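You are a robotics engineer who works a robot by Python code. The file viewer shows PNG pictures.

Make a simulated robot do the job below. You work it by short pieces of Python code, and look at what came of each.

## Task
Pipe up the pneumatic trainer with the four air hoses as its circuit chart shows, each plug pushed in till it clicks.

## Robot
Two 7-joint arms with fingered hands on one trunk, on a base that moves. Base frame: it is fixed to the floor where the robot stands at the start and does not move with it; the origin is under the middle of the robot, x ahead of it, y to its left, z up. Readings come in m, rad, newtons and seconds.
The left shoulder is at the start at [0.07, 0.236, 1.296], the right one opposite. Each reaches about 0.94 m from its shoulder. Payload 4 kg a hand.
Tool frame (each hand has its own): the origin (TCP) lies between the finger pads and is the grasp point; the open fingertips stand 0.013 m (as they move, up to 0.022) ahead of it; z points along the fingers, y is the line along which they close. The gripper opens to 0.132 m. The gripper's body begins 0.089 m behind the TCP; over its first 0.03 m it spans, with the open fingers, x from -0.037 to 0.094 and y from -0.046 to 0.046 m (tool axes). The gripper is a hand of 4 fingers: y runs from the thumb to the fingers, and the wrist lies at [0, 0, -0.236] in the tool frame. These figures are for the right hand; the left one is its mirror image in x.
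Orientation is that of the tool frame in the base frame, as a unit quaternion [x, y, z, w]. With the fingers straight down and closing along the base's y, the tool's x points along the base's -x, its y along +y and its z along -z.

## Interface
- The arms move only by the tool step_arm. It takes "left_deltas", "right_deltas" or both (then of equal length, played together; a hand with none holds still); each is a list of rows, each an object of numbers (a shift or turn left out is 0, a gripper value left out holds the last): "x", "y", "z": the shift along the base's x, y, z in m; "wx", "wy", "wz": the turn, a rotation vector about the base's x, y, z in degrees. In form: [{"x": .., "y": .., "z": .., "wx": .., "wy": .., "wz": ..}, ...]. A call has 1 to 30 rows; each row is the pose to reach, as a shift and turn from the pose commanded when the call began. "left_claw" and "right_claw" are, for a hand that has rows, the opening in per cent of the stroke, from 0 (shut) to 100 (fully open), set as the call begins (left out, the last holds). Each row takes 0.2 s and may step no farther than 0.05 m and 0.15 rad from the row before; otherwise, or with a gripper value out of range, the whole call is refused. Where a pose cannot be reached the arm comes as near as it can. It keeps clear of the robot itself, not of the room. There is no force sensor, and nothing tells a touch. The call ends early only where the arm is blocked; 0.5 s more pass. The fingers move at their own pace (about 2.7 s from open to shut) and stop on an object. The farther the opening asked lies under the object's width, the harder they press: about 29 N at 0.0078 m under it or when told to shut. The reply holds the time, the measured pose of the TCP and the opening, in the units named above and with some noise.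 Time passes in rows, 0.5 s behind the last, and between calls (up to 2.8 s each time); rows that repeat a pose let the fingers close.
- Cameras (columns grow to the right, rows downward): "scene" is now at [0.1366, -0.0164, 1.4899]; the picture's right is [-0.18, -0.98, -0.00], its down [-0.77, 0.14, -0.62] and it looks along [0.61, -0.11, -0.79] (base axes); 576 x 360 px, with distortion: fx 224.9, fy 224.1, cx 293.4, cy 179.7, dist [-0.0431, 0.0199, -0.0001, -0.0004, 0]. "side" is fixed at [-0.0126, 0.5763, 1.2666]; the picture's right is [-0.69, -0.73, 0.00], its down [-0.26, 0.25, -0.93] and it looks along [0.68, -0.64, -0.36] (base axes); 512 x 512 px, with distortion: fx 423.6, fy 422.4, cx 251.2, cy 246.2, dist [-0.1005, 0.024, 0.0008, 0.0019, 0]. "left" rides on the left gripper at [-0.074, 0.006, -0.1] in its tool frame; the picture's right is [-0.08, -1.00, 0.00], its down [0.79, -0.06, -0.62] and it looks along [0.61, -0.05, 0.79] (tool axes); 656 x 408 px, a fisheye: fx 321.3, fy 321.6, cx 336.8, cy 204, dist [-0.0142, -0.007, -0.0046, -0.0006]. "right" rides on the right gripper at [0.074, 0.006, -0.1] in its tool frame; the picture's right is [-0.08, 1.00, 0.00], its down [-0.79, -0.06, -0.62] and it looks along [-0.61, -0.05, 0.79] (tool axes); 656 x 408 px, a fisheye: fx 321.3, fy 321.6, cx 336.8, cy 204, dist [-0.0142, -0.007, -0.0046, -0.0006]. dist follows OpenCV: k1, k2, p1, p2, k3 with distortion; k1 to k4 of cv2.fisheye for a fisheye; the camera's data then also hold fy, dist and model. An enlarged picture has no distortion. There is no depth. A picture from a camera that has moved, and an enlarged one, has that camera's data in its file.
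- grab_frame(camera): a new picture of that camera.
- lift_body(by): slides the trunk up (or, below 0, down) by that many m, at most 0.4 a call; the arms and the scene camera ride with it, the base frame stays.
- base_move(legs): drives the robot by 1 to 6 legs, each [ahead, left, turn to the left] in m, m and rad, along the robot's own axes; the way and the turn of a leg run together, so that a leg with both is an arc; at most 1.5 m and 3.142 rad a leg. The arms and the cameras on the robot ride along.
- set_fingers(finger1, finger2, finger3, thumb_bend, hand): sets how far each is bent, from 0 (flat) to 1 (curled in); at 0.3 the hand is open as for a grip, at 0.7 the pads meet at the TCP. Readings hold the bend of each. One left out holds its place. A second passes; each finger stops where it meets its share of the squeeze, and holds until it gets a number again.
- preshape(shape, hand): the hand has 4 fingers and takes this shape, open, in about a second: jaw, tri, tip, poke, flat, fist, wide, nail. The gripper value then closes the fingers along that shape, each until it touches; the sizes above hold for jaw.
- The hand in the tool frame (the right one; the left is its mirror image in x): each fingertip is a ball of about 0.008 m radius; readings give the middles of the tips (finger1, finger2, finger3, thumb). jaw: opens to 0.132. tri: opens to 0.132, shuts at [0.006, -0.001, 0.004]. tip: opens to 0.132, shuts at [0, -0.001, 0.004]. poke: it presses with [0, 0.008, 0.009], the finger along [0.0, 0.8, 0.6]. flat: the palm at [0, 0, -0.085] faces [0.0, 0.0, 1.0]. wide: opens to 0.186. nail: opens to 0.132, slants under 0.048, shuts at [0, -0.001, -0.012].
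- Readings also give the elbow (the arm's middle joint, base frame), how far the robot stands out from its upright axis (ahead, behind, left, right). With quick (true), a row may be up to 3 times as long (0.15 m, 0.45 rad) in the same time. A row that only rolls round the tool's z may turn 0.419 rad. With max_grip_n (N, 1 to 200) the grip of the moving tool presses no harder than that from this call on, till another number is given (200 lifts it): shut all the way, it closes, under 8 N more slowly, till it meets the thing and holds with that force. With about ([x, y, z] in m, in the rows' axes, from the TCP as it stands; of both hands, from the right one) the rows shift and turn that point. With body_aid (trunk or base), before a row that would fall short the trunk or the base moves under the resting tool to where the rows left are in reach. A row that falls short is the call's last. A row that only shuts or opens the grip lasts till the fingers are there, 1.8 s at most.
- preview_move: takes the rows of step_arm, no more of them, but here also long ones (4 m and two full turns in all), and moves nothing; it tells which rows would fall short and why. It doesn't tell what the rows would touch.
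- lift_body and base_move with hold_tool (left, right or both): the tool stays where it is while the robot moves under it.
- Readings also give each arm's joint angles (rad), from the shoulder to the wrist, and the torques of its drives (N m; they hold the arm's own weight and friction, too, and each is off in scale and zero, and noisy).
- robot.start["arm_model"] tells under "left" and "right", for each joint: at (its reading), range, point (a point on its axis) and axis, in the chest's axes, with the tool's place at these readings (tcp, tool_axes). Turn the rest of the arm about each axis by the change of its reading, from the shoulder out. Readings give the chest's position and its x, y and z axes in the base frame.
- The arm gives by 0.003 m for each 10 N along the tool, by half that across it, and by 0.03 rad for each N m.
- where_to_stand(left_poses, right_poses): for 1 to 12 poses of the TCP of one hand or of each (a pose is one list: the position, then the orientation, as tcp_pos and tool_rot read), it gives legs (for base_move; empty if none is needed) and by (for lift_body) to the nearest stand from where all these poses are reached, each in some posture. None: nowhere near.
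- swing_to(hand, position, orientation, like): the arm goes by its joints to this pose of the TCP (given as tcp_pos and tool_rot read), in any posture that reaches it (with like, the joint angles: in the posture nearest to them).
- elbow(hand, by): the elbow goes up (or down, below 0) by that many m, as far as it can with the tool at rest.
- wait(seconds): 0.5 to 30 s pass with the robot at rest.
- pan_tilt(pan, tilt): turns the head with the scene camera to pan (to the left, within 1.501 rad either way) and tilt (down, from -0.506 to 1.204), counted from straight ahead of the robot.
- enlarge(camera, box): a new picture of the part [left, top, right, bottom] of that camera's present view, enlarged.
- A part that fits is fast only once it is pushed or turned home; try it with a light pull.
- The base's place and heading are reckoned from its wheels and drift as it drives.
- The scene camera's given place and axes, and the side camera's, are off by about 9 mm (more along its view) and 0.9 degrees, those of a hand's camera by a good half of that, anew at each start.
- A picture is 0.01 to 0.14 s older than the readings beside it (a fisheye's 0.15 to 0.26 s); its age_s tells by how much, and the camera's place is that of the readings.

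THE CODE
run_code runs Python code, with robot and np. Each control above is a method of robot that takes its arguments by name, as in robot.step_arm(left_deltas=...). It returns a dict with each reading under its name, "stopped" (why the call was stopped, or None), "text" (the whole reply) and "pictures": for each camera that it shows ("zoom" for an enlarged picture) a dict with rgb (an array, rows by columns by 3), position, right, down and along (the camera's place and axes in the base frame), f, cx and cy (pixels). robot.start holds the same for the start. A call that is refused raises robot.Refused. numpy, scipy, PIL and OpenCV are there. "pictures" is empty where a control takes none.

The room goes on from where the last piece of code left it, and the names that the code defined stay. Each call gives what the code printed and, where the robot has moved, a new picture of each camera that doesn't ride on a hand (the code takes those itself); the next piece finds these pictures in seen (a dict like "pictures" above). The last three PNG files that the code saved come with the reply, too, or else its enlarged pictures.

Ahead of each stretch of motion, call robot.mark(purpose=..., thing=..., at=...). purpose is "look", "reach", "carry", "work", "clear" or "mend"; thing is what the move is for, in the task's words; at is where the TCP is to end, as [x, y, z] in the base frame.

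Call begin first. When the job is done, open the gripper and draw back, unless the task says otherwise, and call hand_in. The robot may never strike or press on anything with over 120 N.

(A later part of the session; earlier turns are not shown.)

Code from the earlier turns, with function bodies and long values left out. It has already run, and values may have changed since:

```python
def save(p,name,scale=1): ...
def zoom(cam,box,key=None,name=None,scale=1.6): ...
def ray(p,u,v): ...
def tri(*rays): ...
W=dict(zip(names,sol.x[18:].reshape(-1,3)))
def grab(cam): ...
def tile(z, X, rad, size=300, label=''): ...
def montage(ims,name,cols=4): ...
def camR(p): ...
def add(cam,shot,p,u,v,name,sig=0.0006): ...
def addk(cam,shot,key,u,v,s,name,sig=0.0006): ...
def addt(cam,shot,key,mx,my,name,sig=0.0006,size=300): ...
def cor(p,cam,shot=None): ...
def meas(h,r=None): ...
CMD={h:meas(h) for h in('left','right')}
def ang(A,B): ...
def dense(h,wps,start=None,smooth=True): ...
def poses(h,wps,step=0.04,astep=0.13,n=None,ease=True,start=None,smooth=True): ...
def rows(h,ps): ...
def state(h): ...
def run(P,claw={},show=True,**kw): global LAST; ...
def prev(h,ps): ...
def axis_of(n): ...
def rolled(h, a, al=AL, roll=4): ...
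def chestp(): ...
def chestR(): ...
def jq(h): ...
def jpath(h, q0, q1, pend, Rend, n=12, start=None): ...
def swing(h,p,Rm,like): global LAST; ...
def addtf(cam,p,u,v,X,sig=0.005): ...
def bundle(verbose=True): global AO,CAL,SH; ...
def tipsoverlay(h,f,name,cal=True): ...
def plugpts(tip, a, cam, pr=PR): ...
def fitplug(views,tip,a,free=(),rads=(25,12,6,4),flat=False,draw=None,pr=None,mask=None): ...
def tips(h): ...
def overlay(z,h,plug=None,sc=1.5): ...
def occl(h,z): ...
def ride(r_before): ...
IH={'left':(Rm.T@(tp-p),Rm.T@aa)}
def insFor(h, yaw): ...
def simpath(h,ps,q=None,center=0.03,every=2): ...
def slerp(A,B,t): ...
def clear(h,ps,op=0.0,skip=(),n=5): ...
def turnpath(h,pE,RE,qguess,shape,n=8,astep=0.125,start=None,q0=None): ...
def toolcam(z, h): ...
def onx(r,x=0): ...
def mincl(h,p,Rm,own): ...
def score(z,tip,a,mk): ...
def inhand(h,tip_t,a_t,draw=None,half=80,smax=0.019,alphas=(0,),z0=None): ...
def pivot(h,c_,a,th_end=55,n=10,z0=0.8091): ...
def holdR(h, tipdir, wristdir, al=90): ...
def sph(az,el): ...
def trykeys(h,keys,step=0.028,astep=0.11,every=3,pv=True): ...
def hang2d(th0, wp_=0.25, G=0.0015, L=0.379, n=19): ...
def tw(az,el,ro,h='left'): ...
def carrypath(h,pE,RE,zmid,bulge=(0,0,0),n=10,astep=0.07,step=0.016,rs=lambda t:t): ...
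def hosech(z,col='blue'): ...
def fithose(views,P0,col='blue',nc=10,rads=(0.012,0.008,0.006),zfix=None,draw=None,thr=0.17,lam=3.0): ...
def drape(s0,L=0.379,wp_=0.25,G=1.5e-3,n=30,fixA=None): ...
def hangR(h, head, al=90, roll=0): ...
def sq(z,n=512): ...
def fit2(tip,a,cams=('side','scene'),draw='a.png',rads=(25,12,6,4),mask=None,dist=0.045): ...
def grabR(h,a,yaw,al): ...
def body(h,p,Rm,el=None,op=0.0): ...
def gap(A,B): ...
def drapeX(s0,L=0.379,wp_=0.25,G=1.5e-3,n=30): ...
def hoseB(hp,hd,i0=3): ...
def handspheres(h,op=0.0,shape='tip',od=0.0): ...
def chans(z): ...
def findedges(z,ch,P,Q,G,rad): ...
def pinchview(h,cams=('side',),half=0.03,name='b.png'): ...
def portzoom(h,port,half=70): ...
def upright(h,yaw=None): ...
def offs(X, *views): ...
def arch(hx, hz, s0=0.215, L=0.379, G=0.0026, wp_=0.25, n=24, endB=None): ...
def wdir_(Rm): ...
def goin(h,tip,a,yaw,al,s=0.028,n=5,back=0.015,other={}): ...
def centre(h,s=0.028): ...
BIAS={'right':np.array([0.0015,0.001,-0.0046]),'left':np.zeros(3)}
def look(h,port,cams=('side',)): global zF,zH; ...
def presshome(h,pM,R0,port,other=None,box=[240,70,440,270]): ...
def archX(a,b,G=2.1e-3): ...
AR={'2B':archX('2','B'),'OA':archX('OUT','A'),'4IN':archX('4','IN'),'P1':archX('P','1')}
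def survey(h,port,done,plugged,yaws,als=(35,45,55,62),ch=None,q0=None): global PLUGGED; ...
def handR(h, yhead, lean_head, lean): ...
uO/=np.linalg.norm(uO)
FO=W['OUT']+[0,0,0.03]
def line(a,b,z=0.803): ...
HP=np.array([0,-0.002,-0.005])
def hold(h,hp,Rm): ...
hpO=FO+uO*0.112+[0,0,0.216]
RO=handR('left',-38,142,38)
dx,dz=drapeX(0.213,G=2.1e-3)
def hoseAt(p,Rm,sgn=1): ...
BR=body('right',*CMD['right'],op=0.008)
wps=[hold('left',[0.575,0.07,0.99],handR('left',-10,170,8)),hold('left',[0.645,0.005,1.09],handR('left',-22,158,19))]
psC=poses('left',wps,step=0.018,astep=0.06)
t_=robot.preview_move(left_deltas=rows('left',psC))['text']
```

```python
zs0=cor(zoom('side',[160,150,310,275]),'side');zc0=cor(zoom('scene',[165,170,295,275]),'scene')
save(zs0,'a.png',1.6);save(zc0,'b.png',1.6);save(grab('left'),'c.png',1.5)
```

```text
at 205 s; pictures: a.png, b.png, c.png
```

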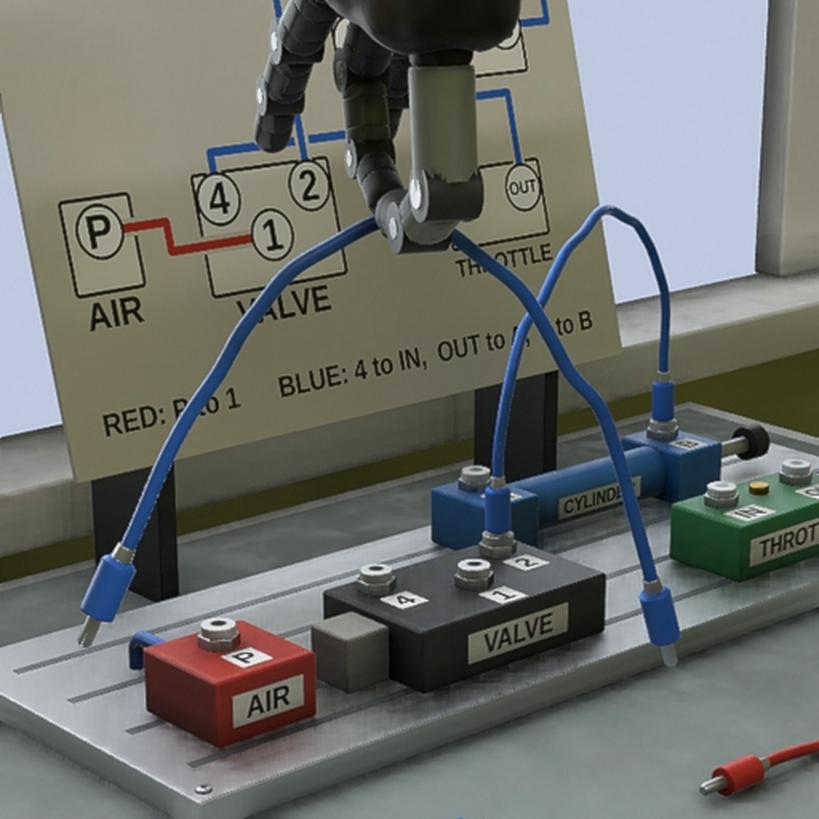

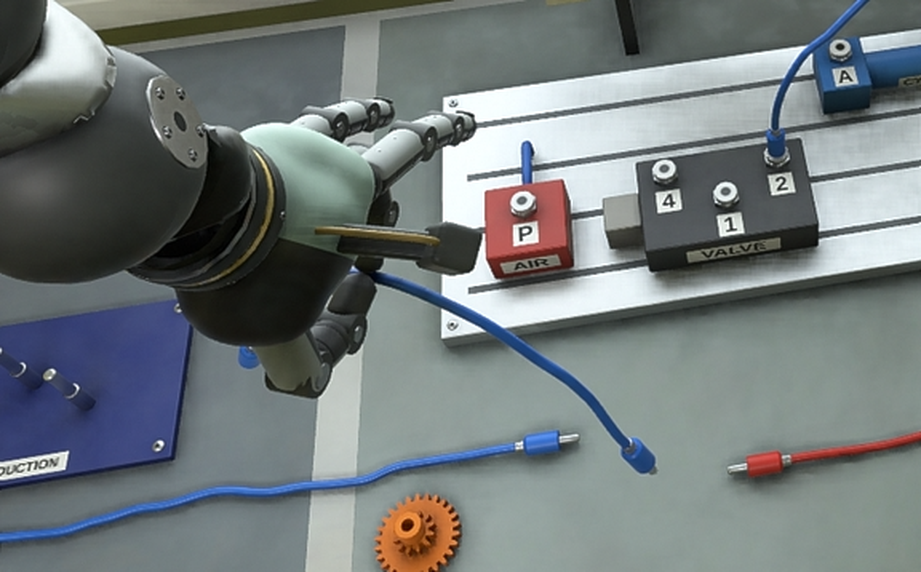

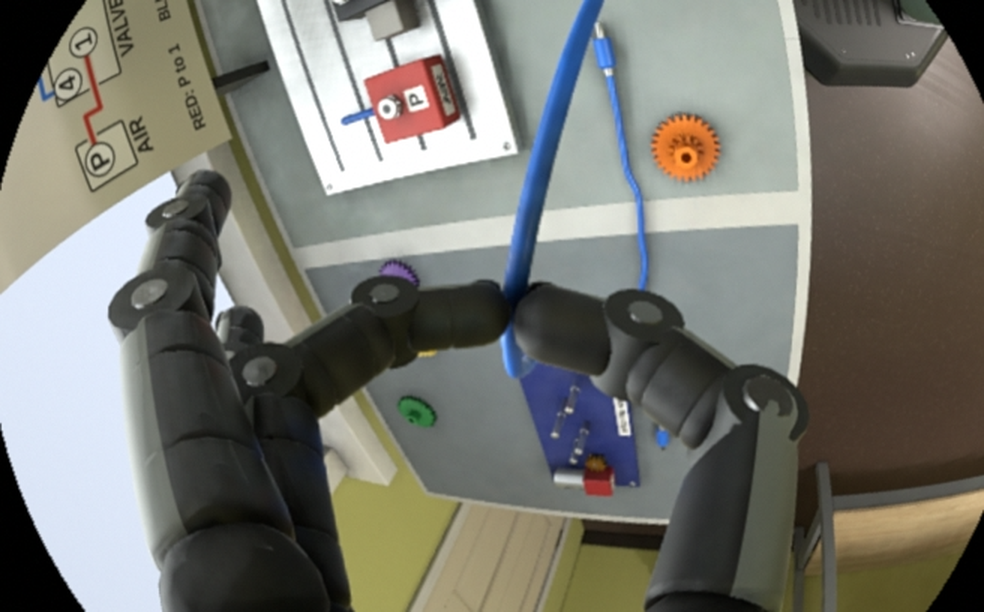

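```python
hp=meas('left')[0]+meas('left')[1]@HP
t1,e=tri(ray(zs0,670/1.6,664/1.6),ray(zc0,654/1.6,471/1.6));f1,e2=tri(ray(zs0,651/1.6,581/1.6),ray(zc0,628/1.6,443/1.6));print(t1,e,f1,e2)
b2_,e=tri(ray(zs0,100/1.6,612/1.6),ray(zc0,248/1.6,358/1.6));print(b2_,e)
for X in (t1,f1,b2_): v=X-hp;print(np.linalg.norm(v[:2]).round(3),v[2].round(3),np.degrees(np.arctan2(v[1],v[0])).round())
a_=(t1-f1)/np.linalg.norm(t1-f1);print(a_,np.degrees(np.arcsin(-a_[2])))
```

```text
[ 0.5933 -0.1112  0.8881] [0.0015578225687660739, 0.0015578225687660225] [ 0.5979 -0.101   0.928 ] [0.0007664158177742138, 0.0007664158177742766]
[0.6856 0.1187 0.9456] [2.6574994374076796e-05, 2.6574994374066364e-05]
0.127 -0.201 -114.0
0.116 -0.162 -114.0
0.121 -0.144 70.0
[-0.1115 -0.2475 -0.9624] 74.2477306374697
at 205 s; pictures: none, as the robot has not moved
```

```python
hpO=FO+uO*0.124+[0,0,0.197]
wps=[hold('left',[0.79,-0.14,1.11],handR('left',-33,147,32)),hold('left',hpO,RO)]
psC=poses('left',wps,step=0.022,astep=0.06)
# soften start and end
psC=poses('left',wps,n=24,ease=False)
t=np.linspace(0,1,25)[1:];u=(t-np.sin(2*np.pi*t)/(2*np.pi)*0.85)
full=poses('left',wps,n=300,ease=False);psC=[full[max(int(round(v*300))-1,0)] for v in u]
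t_=robot.preview_move(left_deltas=rows('left',psC))['text'];print(t_[:100])
if t_.startswith('every'):
    run({'left':psC});tips('left')
    save(grab('right'),'c.png',1.5)
    zs0=cor(zoom('side',[215,130,355,260]),'side');zc0=cor(zoom('scene',[265,135,375,225]),'scene')
    save(zs0,'a.png',1.6);save(zc0,'b.png',1.6)
```

```text
every row is in reach
left fingertips at the last pose, as now bent (base frame): [[0.916, -0.411, 1
left tcp [ 0.8782 -0.354   1.0865] err mm [ 0.2 -1.4  0.1] rot err [ 0.2  -0.24 -0.07] w 0.0 
  q [1.417, -0.089, -1.684, 1.051, -0.78, -0.361, 1.901] elbow [0.6051, 0.0226, 1.3861] 
  tq [21.2, -1.34, 8.24, 0.83, 1.17, -0.32, 0.02] chest [0.2003, -0.1528, 1.4432]
tool [[-0.0228, 0.0824, 0.0012], [0.0004, 0.0068, -0.0102], [0.023, 0.0823, 0.0025], [0.0002, -0.0113, -0.0113]] [0.22, 0.75, 0.22, 0.88]
base [[0.9156, -0.4126, 1.1362], [0.8777, -0.3532, 1.0987], [0.9444, -0.377, 1.1354], [0.8658, -0.3441, 1.0884]]
at 213 s; pictures: scene, side, c.png, a.png, b.png
```

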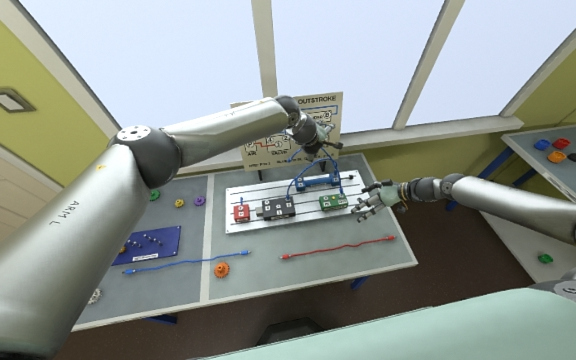

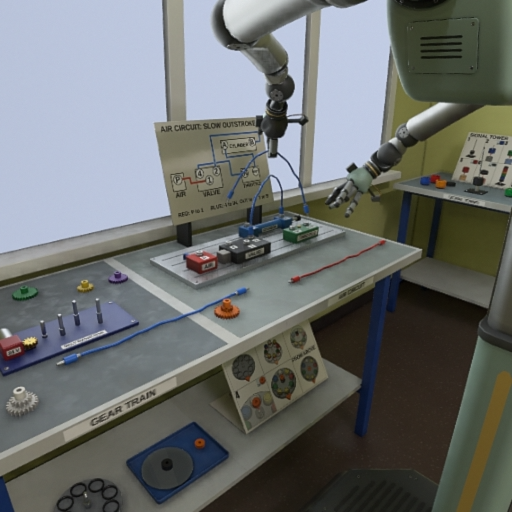

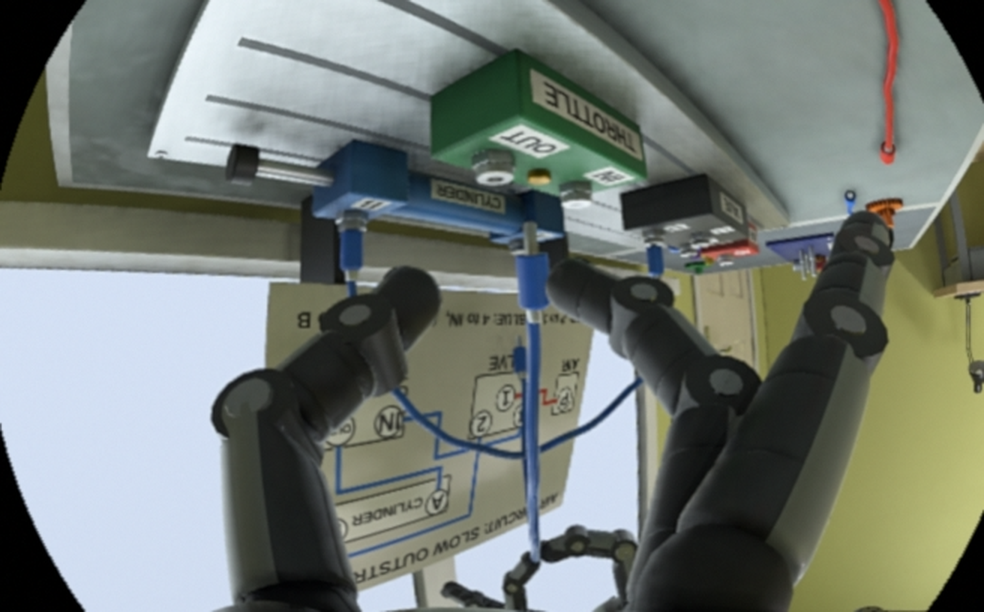

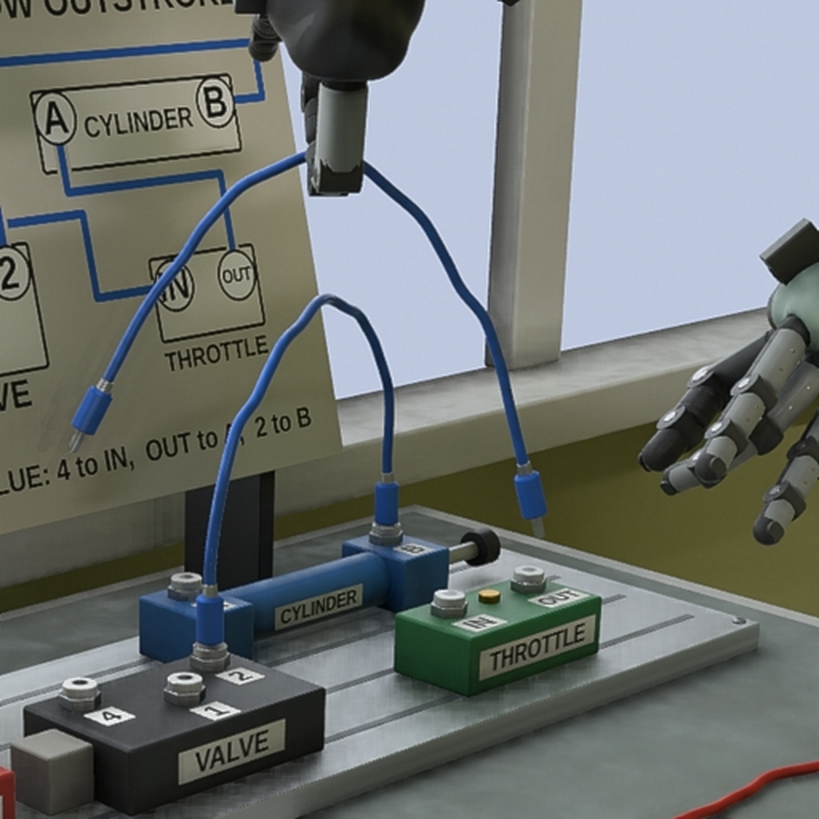

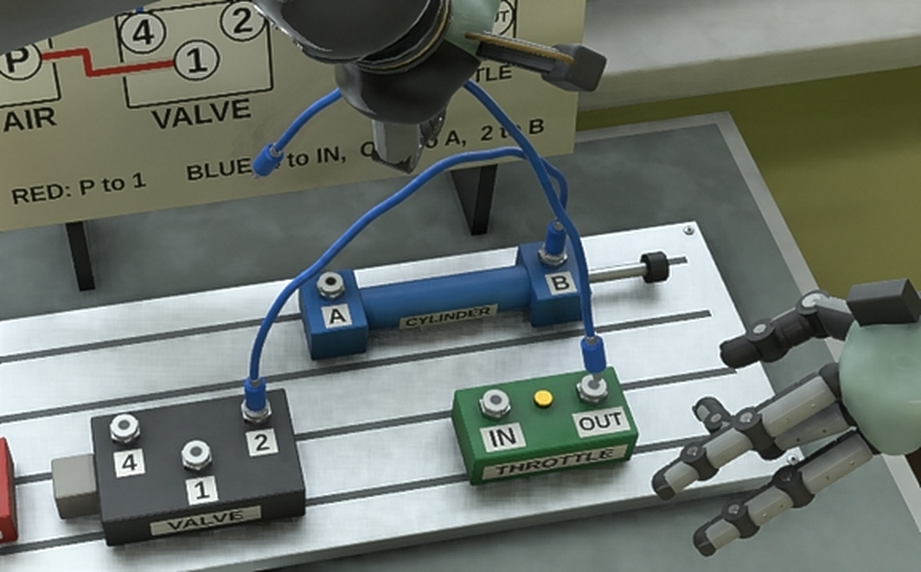

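```python
fr_=cor(grab('right'),'right')
t_,e=tri(ray(zs0,540/1.6,538/1.6),ray(zc0,599/1.6,380/1.6));f_,e2=tri(ray(zs0,523/1.6,463/1.6),ray(zc0,590/1.6,337/1.6));print(t_,e,f_,e2)
for i in range(3):
    tB2,aB2=fit2(t_,t_-f_,cams=('side','scene'),rads=(45,25,12,6,4),draw='b.png')
tB,aB=fit2(tB2,aB2,cams=('right',),rads=(45,25,12,6,4),dist=0.04)
tB,aB=fit2(tB,aB,cams=('right',),rads=(25,12,6,4),dist=0.04)
```

```text
[ 0.7903 -0.4451  0.8825] [0.0005208820140079933, 0.0005208820140076648] [ 0.7957 -0.4336  0.9256] [0.0007255735065745289, 0.000725573506574568]
tip [ 0.7902 -0.4446  0.8829] axis [-0.1655 -0.2174 -0.962 ] res 0.27
tip [ 0.7903 -0.4446  0.8829] axis [-0.1656 -0.2179 -0.9618] res 0.27
tip [ 0.7903 -0.4446  0.8829] axis [-0.165  -0.2184 -0.9618] res 0.27
tip [ 0.7951 -0.4369  0.8793] axis [-0.1096 -0.1323 -0.9851] res 0.88
tip [ 0.7954 -0.4366  0.8794] axis [-0.1325 -0.1583 -0.9785] res 0.6
at 213 s; pictures: b.png, a.png
```

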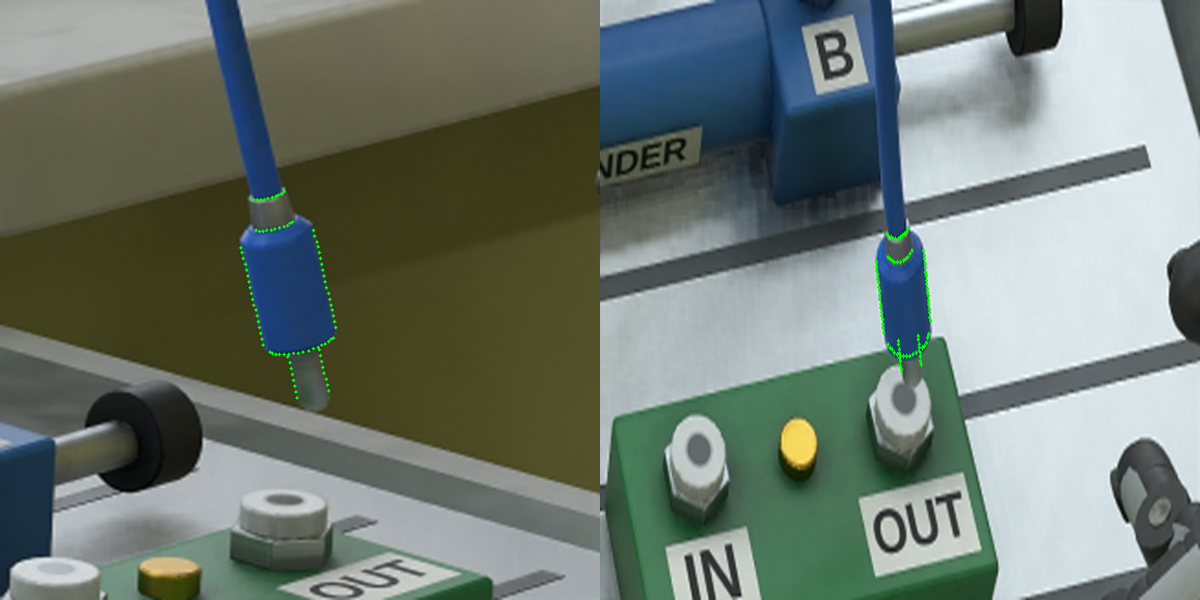

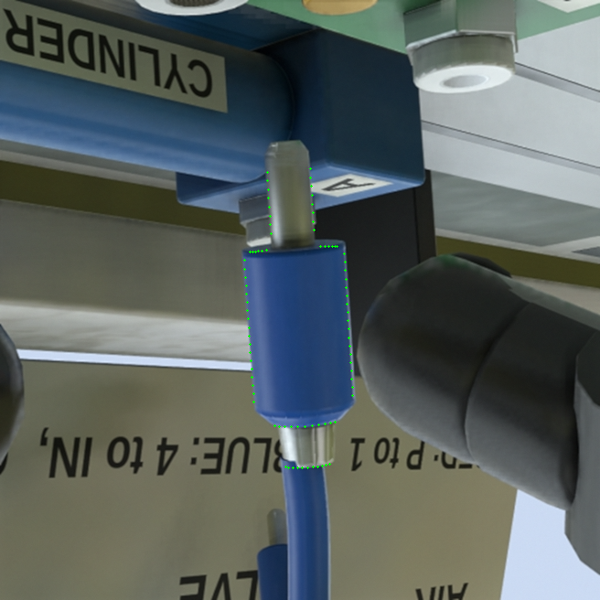

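```python
robot.mark(purpose='reach',thing='second blue hose, plug for OUT',at=[float(v) for v in tB2-aB2*0.028])
c_=goin('right',tB2+[0.0015,-0.0005,-0.003],aB2,-50,47,n=7,back=0.025)
pinchview('right',('side',),half=0.04,name='b.png')
```

```text
right clear: [('portOUT', 36, 'th', 5), ('portIN', 48, 'f2', 6), ('thr', 48, 'f2', 5), ('board', 73, 'f1', 6), ('portB', 75, 'th', 6)]
right tcp [ 0.794  -0.4403  0.911 ] err mm [ 0.1 -0.3  0.2] rot err [ 0.18  0.26 -0.16] w 0.031 
  q [0.801, 0.935, -1.215, 1.386, -0.733, -0.049, -0.675] elbow [0.4373, -0.6464, 1.2909] 
  tq [16.35, 9.13, 8.36, 4.45, 0.7, 0.26, -0.12] chest [0.2014, -0.1519, 1.4422]
right tip(tool) [0.0194 0.002  0.023 ] axis [0.7402 0.0016 0.6724] alpha 47.7 pinch s 0.0273 off [-0.0008  0.0023  0.0008] 0.0011 gap 0.0476 score 61.5 | base [ 0.7896 -0.4428  0.8813] [-0.1791 -0.2234 -0.9581]
correction (tool) mm [-1.3  3.2 -0.5]
at 215 s; pictures: scene, side, a.png, b.png
```

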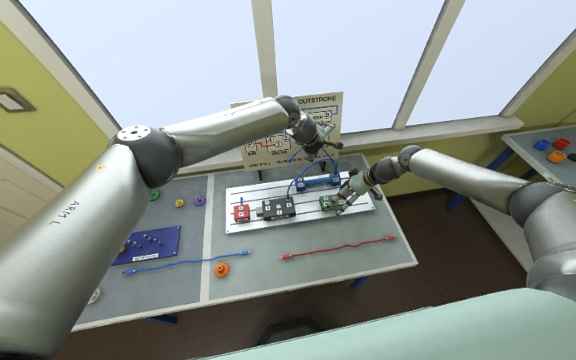

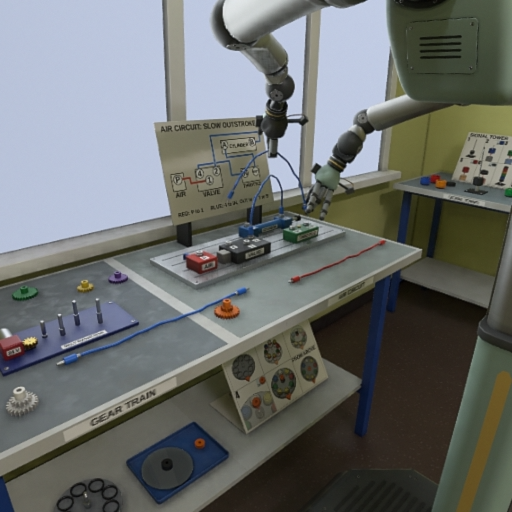

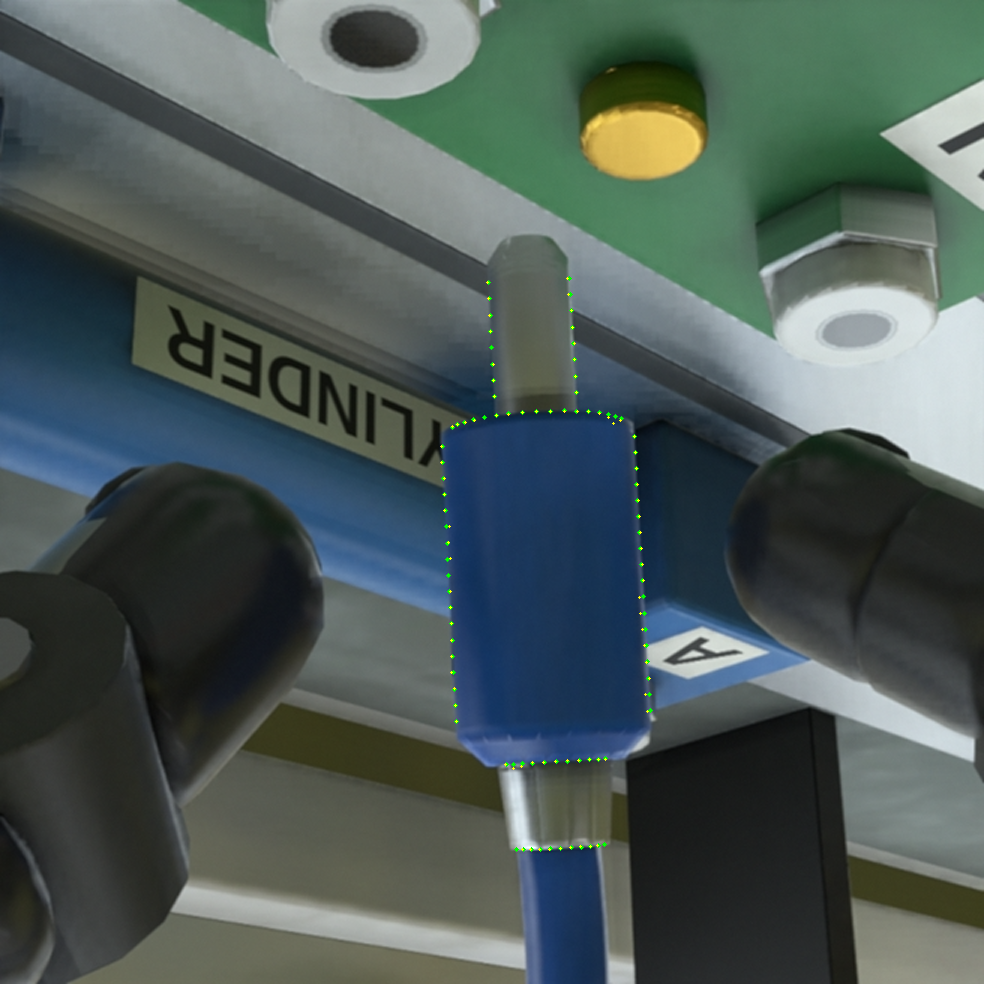

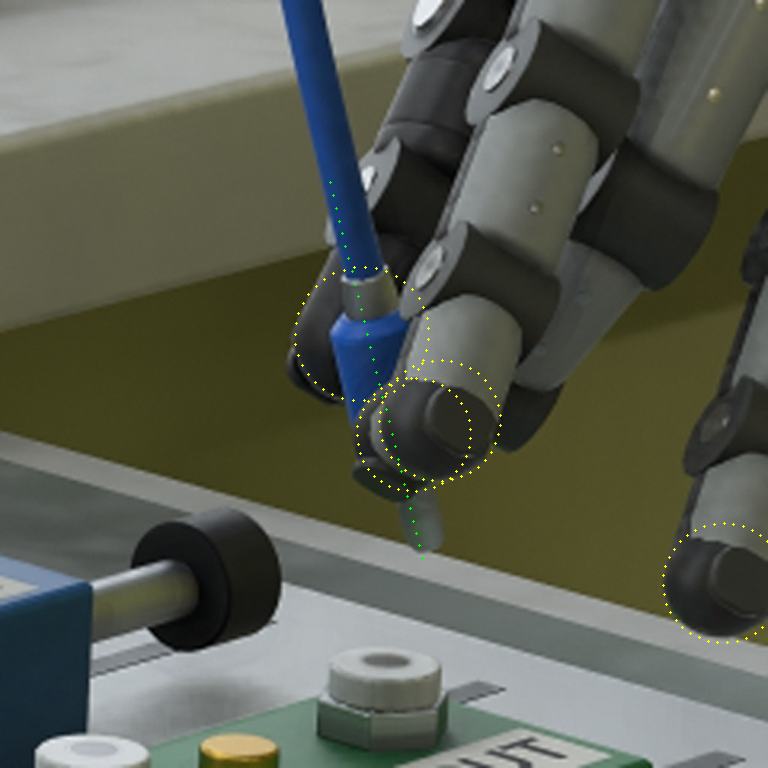

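```python
def takeandhover(h,c,port,yaw,H2=None,n=8,hover=0.006,dry=False):
    p0,R0=CMD[h];pc_=p0+R0@c;sx=1 if h=='right' else -1
    tt,at=IH[h];tt=tt-c;at=at+[0,-0.04-at[1],0];at/=np.linalg.norm(at);IH[h]=(np.array([tt[0],-0.001,tt[2]]),at)
    RI=upright(h,yaw);pI=W[port]+BIAS[h]+[0,0,hover]-RI@IH[h][0]
    P={h:[(pc_,R0)]*4+poses(h,[(pI+[0,0,0.008],slerp(R0,RI,0.75)),(pI,RI)],n=n,start=(pc_,R0))}
    o='left' if h=='right' else 'right'
    if H2: P[o]=[CMD[o]]*4+poses(o,[H2],n=n);print('hands',[round(gap(body(h,*a),body(o,*b))*1e3) for a,b in zip(P[h],P[o])][3:])
    clear(h,P[h][4:])
    if dry: return P
    robot.mark(purpose='carry',thing='hose plug for port '+port,at=[float(v) for v in pI])
    run(P,{h:0});tips(h)
takeandhover('right',np.array([0,0.003,0.0003]),'OUT',-50,H2=hold('left',FO+uO*0.097+[0,0,0.188],RO))
look('right','OUT',('side',))
p_,R_=meas('right');print('predicted port-tip',(W['OUT']+BIAS['right']-p_-R_@IH['right'][0])*1e3)
```

```text
hands [103, 105, 109, 114, 118, 123, 127, 133, 136]
right clear: [('portOUT', 18, 'th', 7), ('thr', 30, 'th', 7), ('portIN', 47, 'f2', 7), ('board', 54, 'f1', 7), ('table', 69, 'f1', 7)]
right tcp [ 0.7989 -0.4504  0.8928] err mm [ 0.5  0.3 -0.6] rot err [-0.    0.33 -0.22] w 0.0084 
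  q [0.635, 0.939, -1.152, 1.229, -0.473, 0.297, -0.785] elbow [0.4093, -0.6477, 1.2669] 
  tq [14.69, 10.32, 7.38, 4.41, 1.01, 0.36, -0.17] chest [0.2009, -0.1523, 1.4425]
left tcp [ 0.8615 -0.373   1.078 ] err mm [-0.   1.   0.6] rot err [ 0.2  -0.24 -0.07] w 0.0 
  q [1.405, -0.138, -1.707, 1.04, -0.771, -0.384, 1.936] elbow [0.6007, 0.0047, 1.385] 
  tq [20.7, -1.83, 8.07, 0.63, 1.24, -0.32, 0.01] chest [0.2009, -0.1523, 1.4425]
tool [[0.0236, 0.0853, 0.0004], [-0.0002, 0.0119, 0.0048], [-0.0229, 0.0879, -0.001], [0.0002, -0.0132, 0.0024]] [0.19, 0.68, 0.15, 0.67]
base [[0.7231, -0.4068, 0.8789], [0.7921, -0.4398, 0.8902], [0.742, -0.3829, 0.9143], [0.81, -0.4576, 0.8904]]
right tip(tool) [ 0.0227 -0.0004  0.0202] axis [ 0.7566 -0.0383  0.6528] alpha 49.2 pinch s 0.028 off [ 0.0015  0.0013 -0.0017] 0.0023 gap 0.0251 score 36.5 | base [ 0.7979 -0.4502  0.8624] [-0.0236 -0.0185 -0.9995]
predicted port-tip [ 2.7617  2.4517 -4.6733]
at 219 s; pictures: scene, side, a.png, b.png
```

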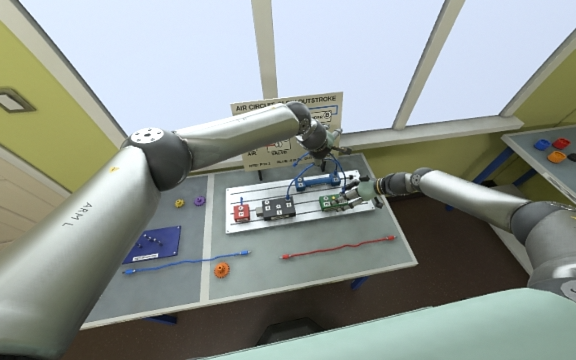

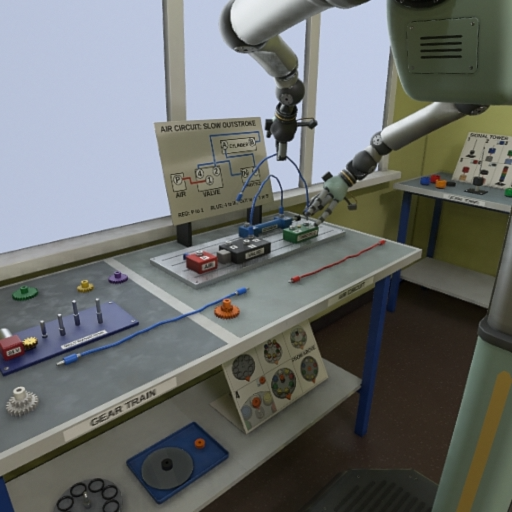

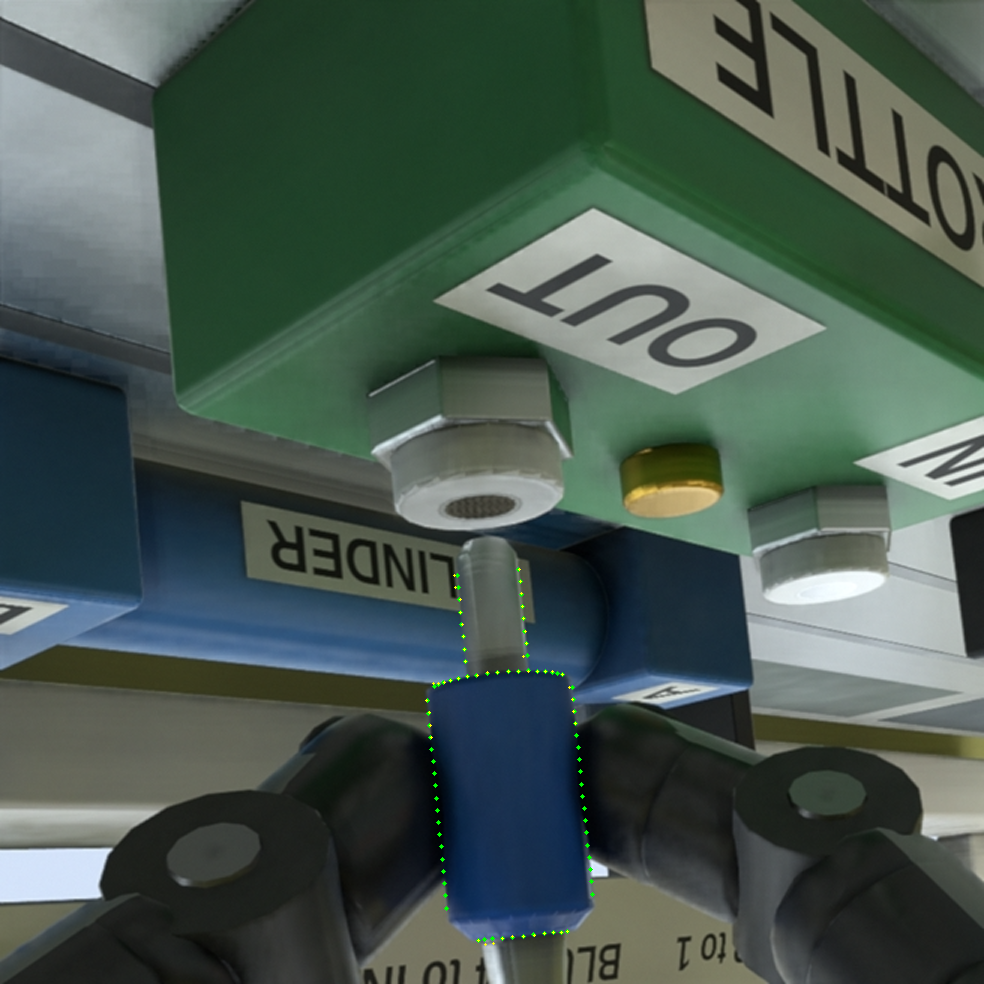

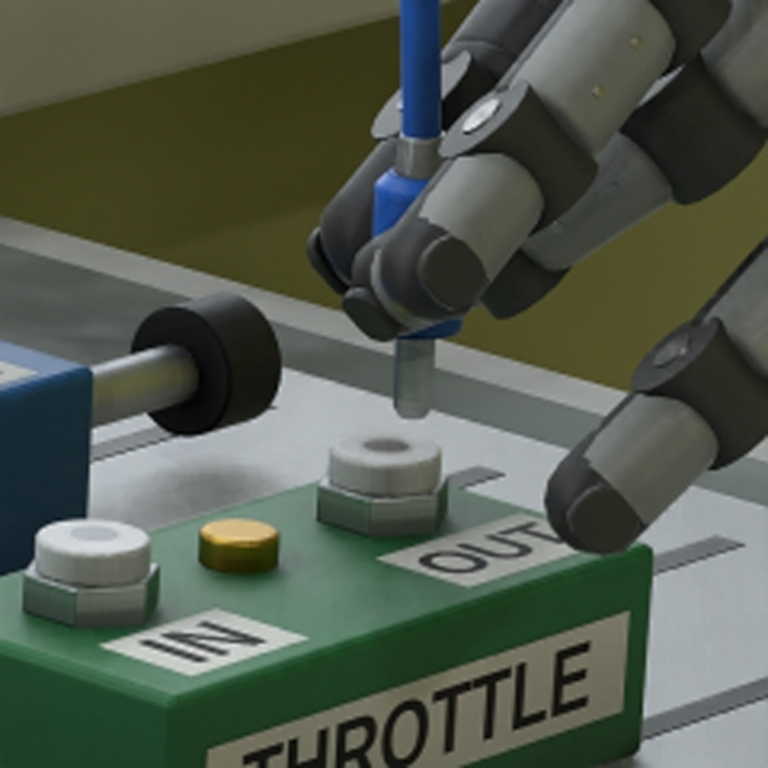

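```python
d=offs(W['OUT']+[0,0,0.005],(cor(zH,'right'),(486,541),(479,506),1.5),(zF['side'],(412,414),(386,445),1.5))
def enter(h,d,port,other=None,follow=1.0):
    p0,R0=CMD[h];pM=p0+d
    robot.mark(purpose='work',thing='hose plug into port '+port,at=[float(v) for v in pM-[0,0,0.014]])
    h0=min(-d[2],0.005);hs=[h0,h0*0.7,0.001,-0.001,-0.003,-0.005,-0.007]
    P={h:[(pM+[0,0,h_],R0) for h_ in hs]}
    if other: P[other]=[(CMD[other][0]+[0,0,(h_+d[2])*follow],CMD[other][1]) for h_ in hs]
    run(P);save(zoom(h,[240,70,440,270],'pz'),'a.png',1.0);return pM,R0
pM,R0=enter('right',d,'OUT','left')
```

```text
port-tip mm [ 2.75  2.4  -4.89] res 0.0001
right tcp [ 0.8019 -0.4479  0.8834] err mm [0.7 0.4 1.9] rot err [ 0.11  0.1  -0.22] w 0.0094 
  q [0.637, 0.908, -1.159, 1.183, -0.466, 0.309, -0.801] elbow [0.4154, -0.6425, 1.2585] 
  tq [13.47, 9.56, 5.79, 2.37, 0.32, 0.0, -0.19] chest [0.1995, -0.1512, 1.4418]
left tcp [ 0.8612 -0.3733  1.0652] err mm [-0.3  0.7 -0.4] rot err [ 0.2  -0.24 -0.07] w 0.0 
  q [1.386, -0.147, -1.717, 1.016, -0.749, -0.384, 1.916] elbow [0.5961, 0.0073, 1.377] 
  tq [20.82, -2.29, 7.76, 1.27, 1.2, -0.33, 0.02] chest [0.1995, -0.1512, 1.4418]
at 222 s; pictures: scene, side, a.png
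```

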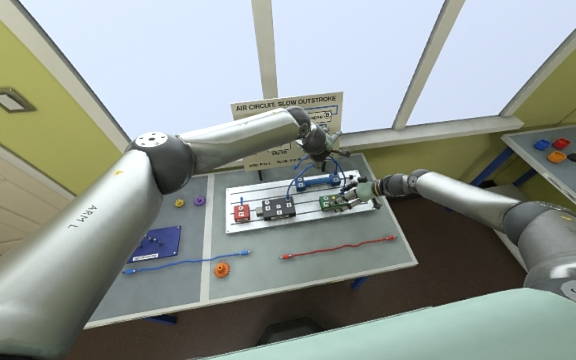

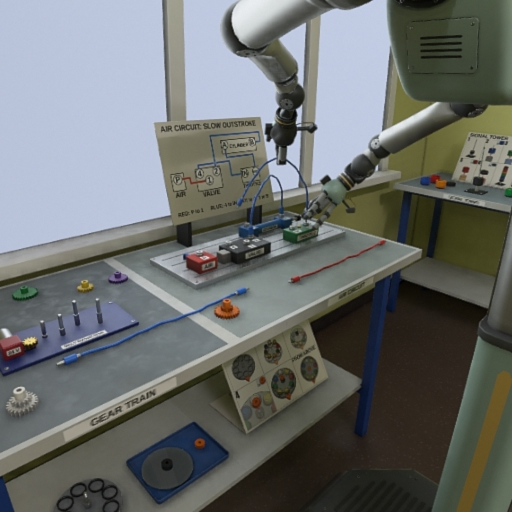

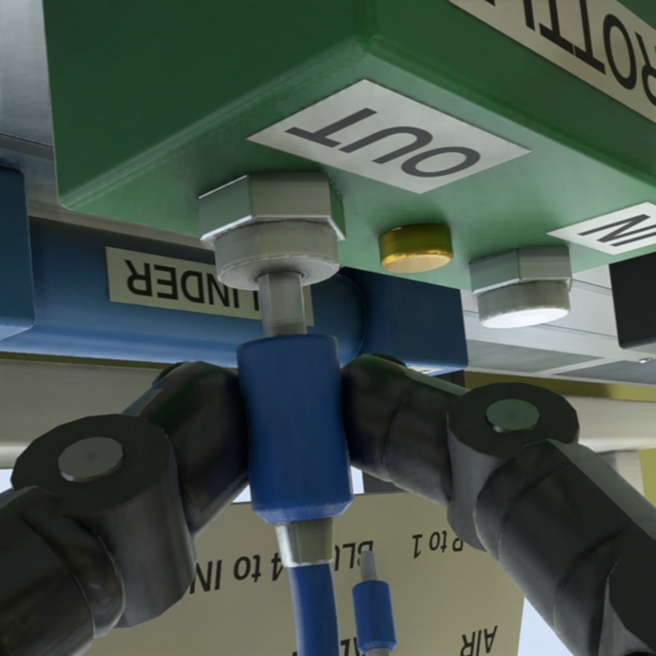

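```python
presshome('right',pM,R0,'OUT','left')
zs0=cor(zoom('side',[215,130,355,260]),'side');zc0=cor(zoom('scene',[265,135,375,225]),'scene')
save(zs0,'b.png',1.6);save(zc0,'c.png',1.6)
```

```text
right tcp [ 0.8042 -0.4435  0.8677] err mm [3.  4.8 2.7] rot err [ 0.36 -0.4   0.06] w 0.0009 
  q [0.635, 0.864, -1.173, 1.108, -0.449, 0.344, -0.833] elbow [0.4215, -0.6297, 1.2531] 
  tq [10.28, 15.15, 4.29, 0.16, -0.44, -0.87, -0.2] chest [0.2001, -0.1503, 1.443]
right tcp [ 0.807  -0.4413  0.8774] err mm [ 5.8  7.  -1.6] rot err [ 0.36 -0.4   0.06] w 0.0001 
  q [0.637, 0.887, -1.162, 1.159, -0.456, 0.319, -0.815] elbow [0.4176, -0.6334, 1.2551] 
  tq [11.07, 18.21, 5.79, 0.92, -1.0, 0.41, -0.13] chest [0.2041, -0.1512, 1.4425]
at 228 s; pictures: scene, side, a.png, b.png, c.png
```

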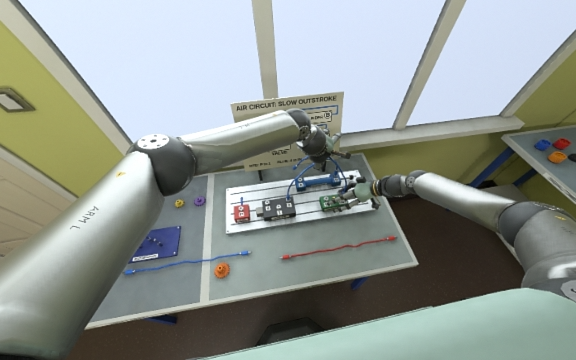

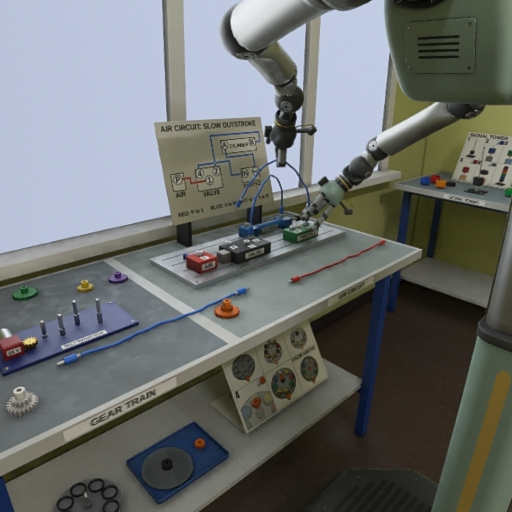

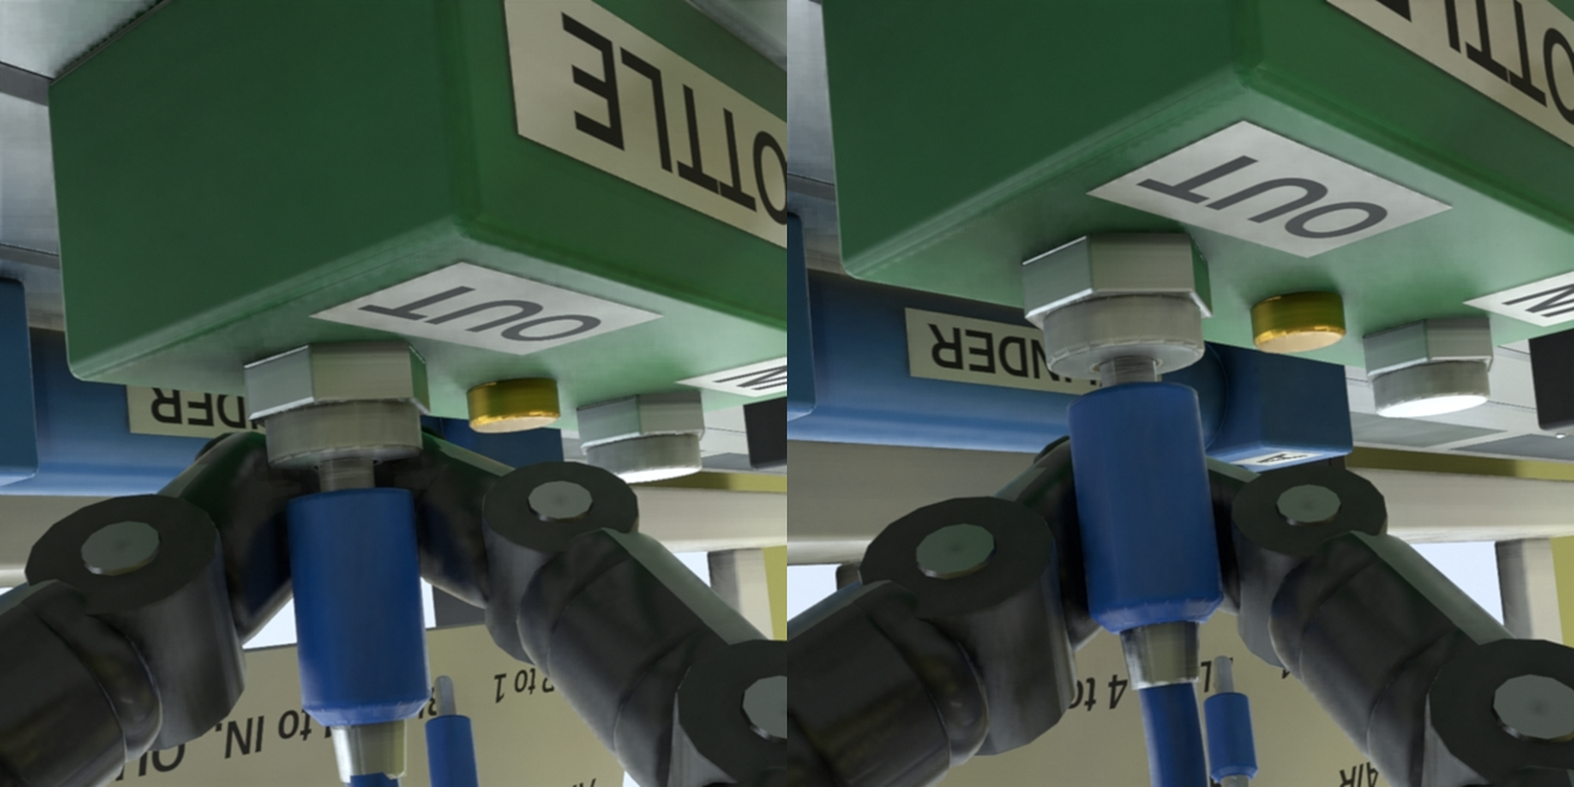

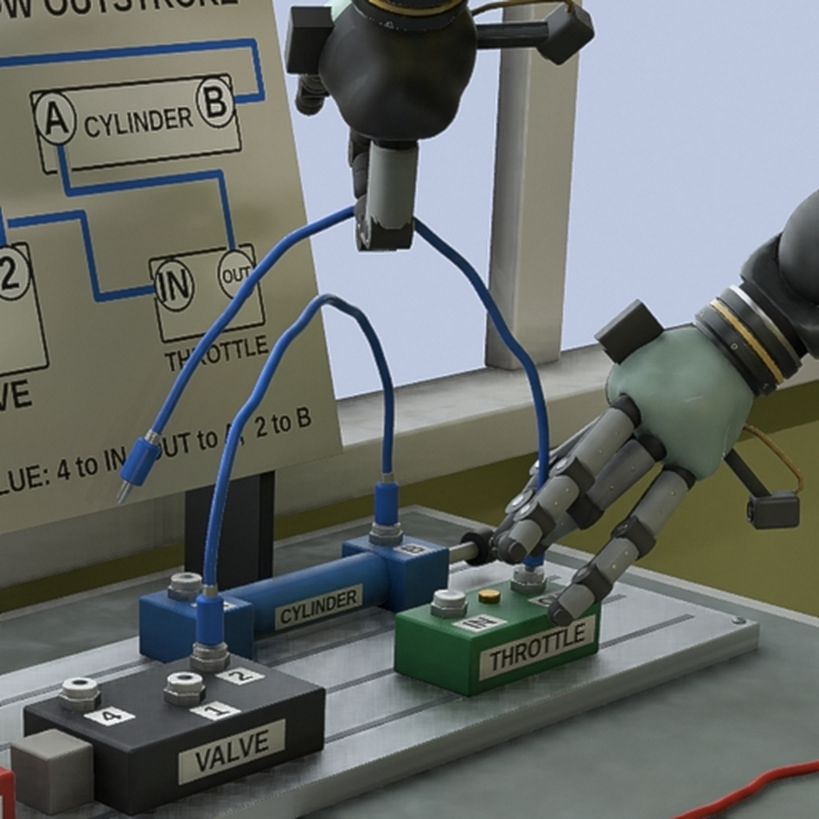

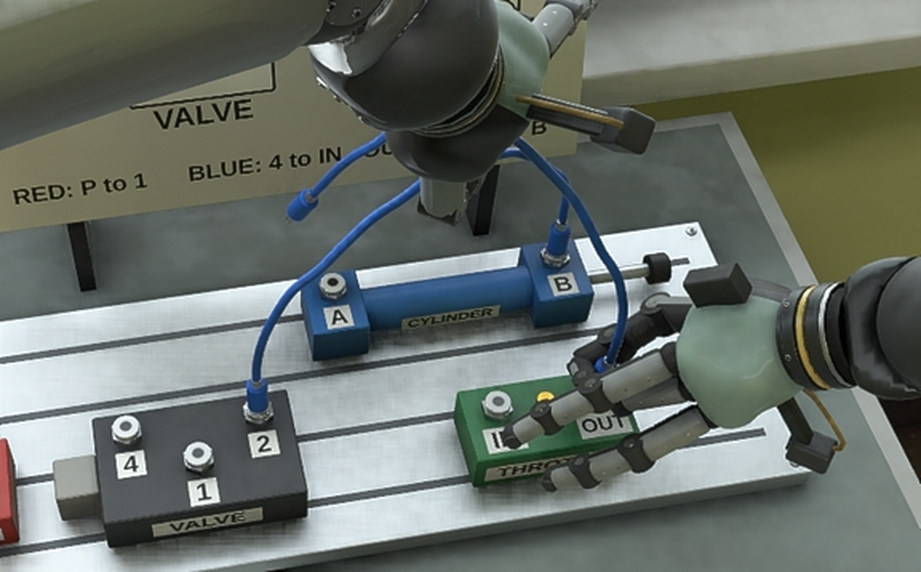

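```python
robot.mark(purpose='mend',thing='plug in OUT, grip anew',at=[float(v) for v in pM-[0,0,0.009]])
pr_=pM+[0,0,-0.0085]+wdir_(R0)*0.0025
run({'right':[CMD['right']]*2+[(pr_,R0)]*2},{'right':21});tips('right')
p_,R_=meas('right');tipw=W['OUT']+BIAS['right']-[0,0,0.011]
IH['right']=inhand('right',R_.T@(tipw-p_),R_.T@[0,0,-1.],draw='a.png',smax=1);c_=centre('right',0.030)
pinchview('right',('side',),half=0.04,name='b.png')
```

```text
right tcp [ 0.7999 -0.4501  0.8808] err mm [0.3 0.2 0.8] rot err [ 0.03 -0.1  -0.14] w 0.029 
  q [0.632, 0.909, -1.161, 1.176, -0.463, 0.318, -0.812] elbow [0.4133, -0.6417, 1.2582] 
  tq [15.59, 9.93, 7.85, 3.48, 0.81, 0.61, -0.11] chest [0.2014, -0.153, 1.4417]
tool [[0.0235, 0.1025, -0.0117], [0.0006, 0.022, 0.0056], [-0.0226, 0.0987, -0.0092], [0.0002, -0.0241, 0.003]] [0.02, 0.62, 0.04, 0.61]
base [[0.7056, -0.4025, 0.8752], [0.7854, -0.433, 0.8775], [0.7306, -0.3807, 0.9076], [0.8196, -0.464, 0.8777]]
right tip(tool) [0.0216 0.     0.0228] axis [ 0.7212 -0.0399  0.6916] alpha 46.2 pinch s 0.0283 off [ 0.0012  0.0022 -0.0011] 0.0016 gap 0.0461 score 58.0 | base [ 0.8005 -0.4475  0.8495] [ 0.0191  0.0212 -0.9996]
correction (tool) mm [-0.   2.4 -2.6]
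at 231 s; pictures: scene, side, a.png, b.png
```

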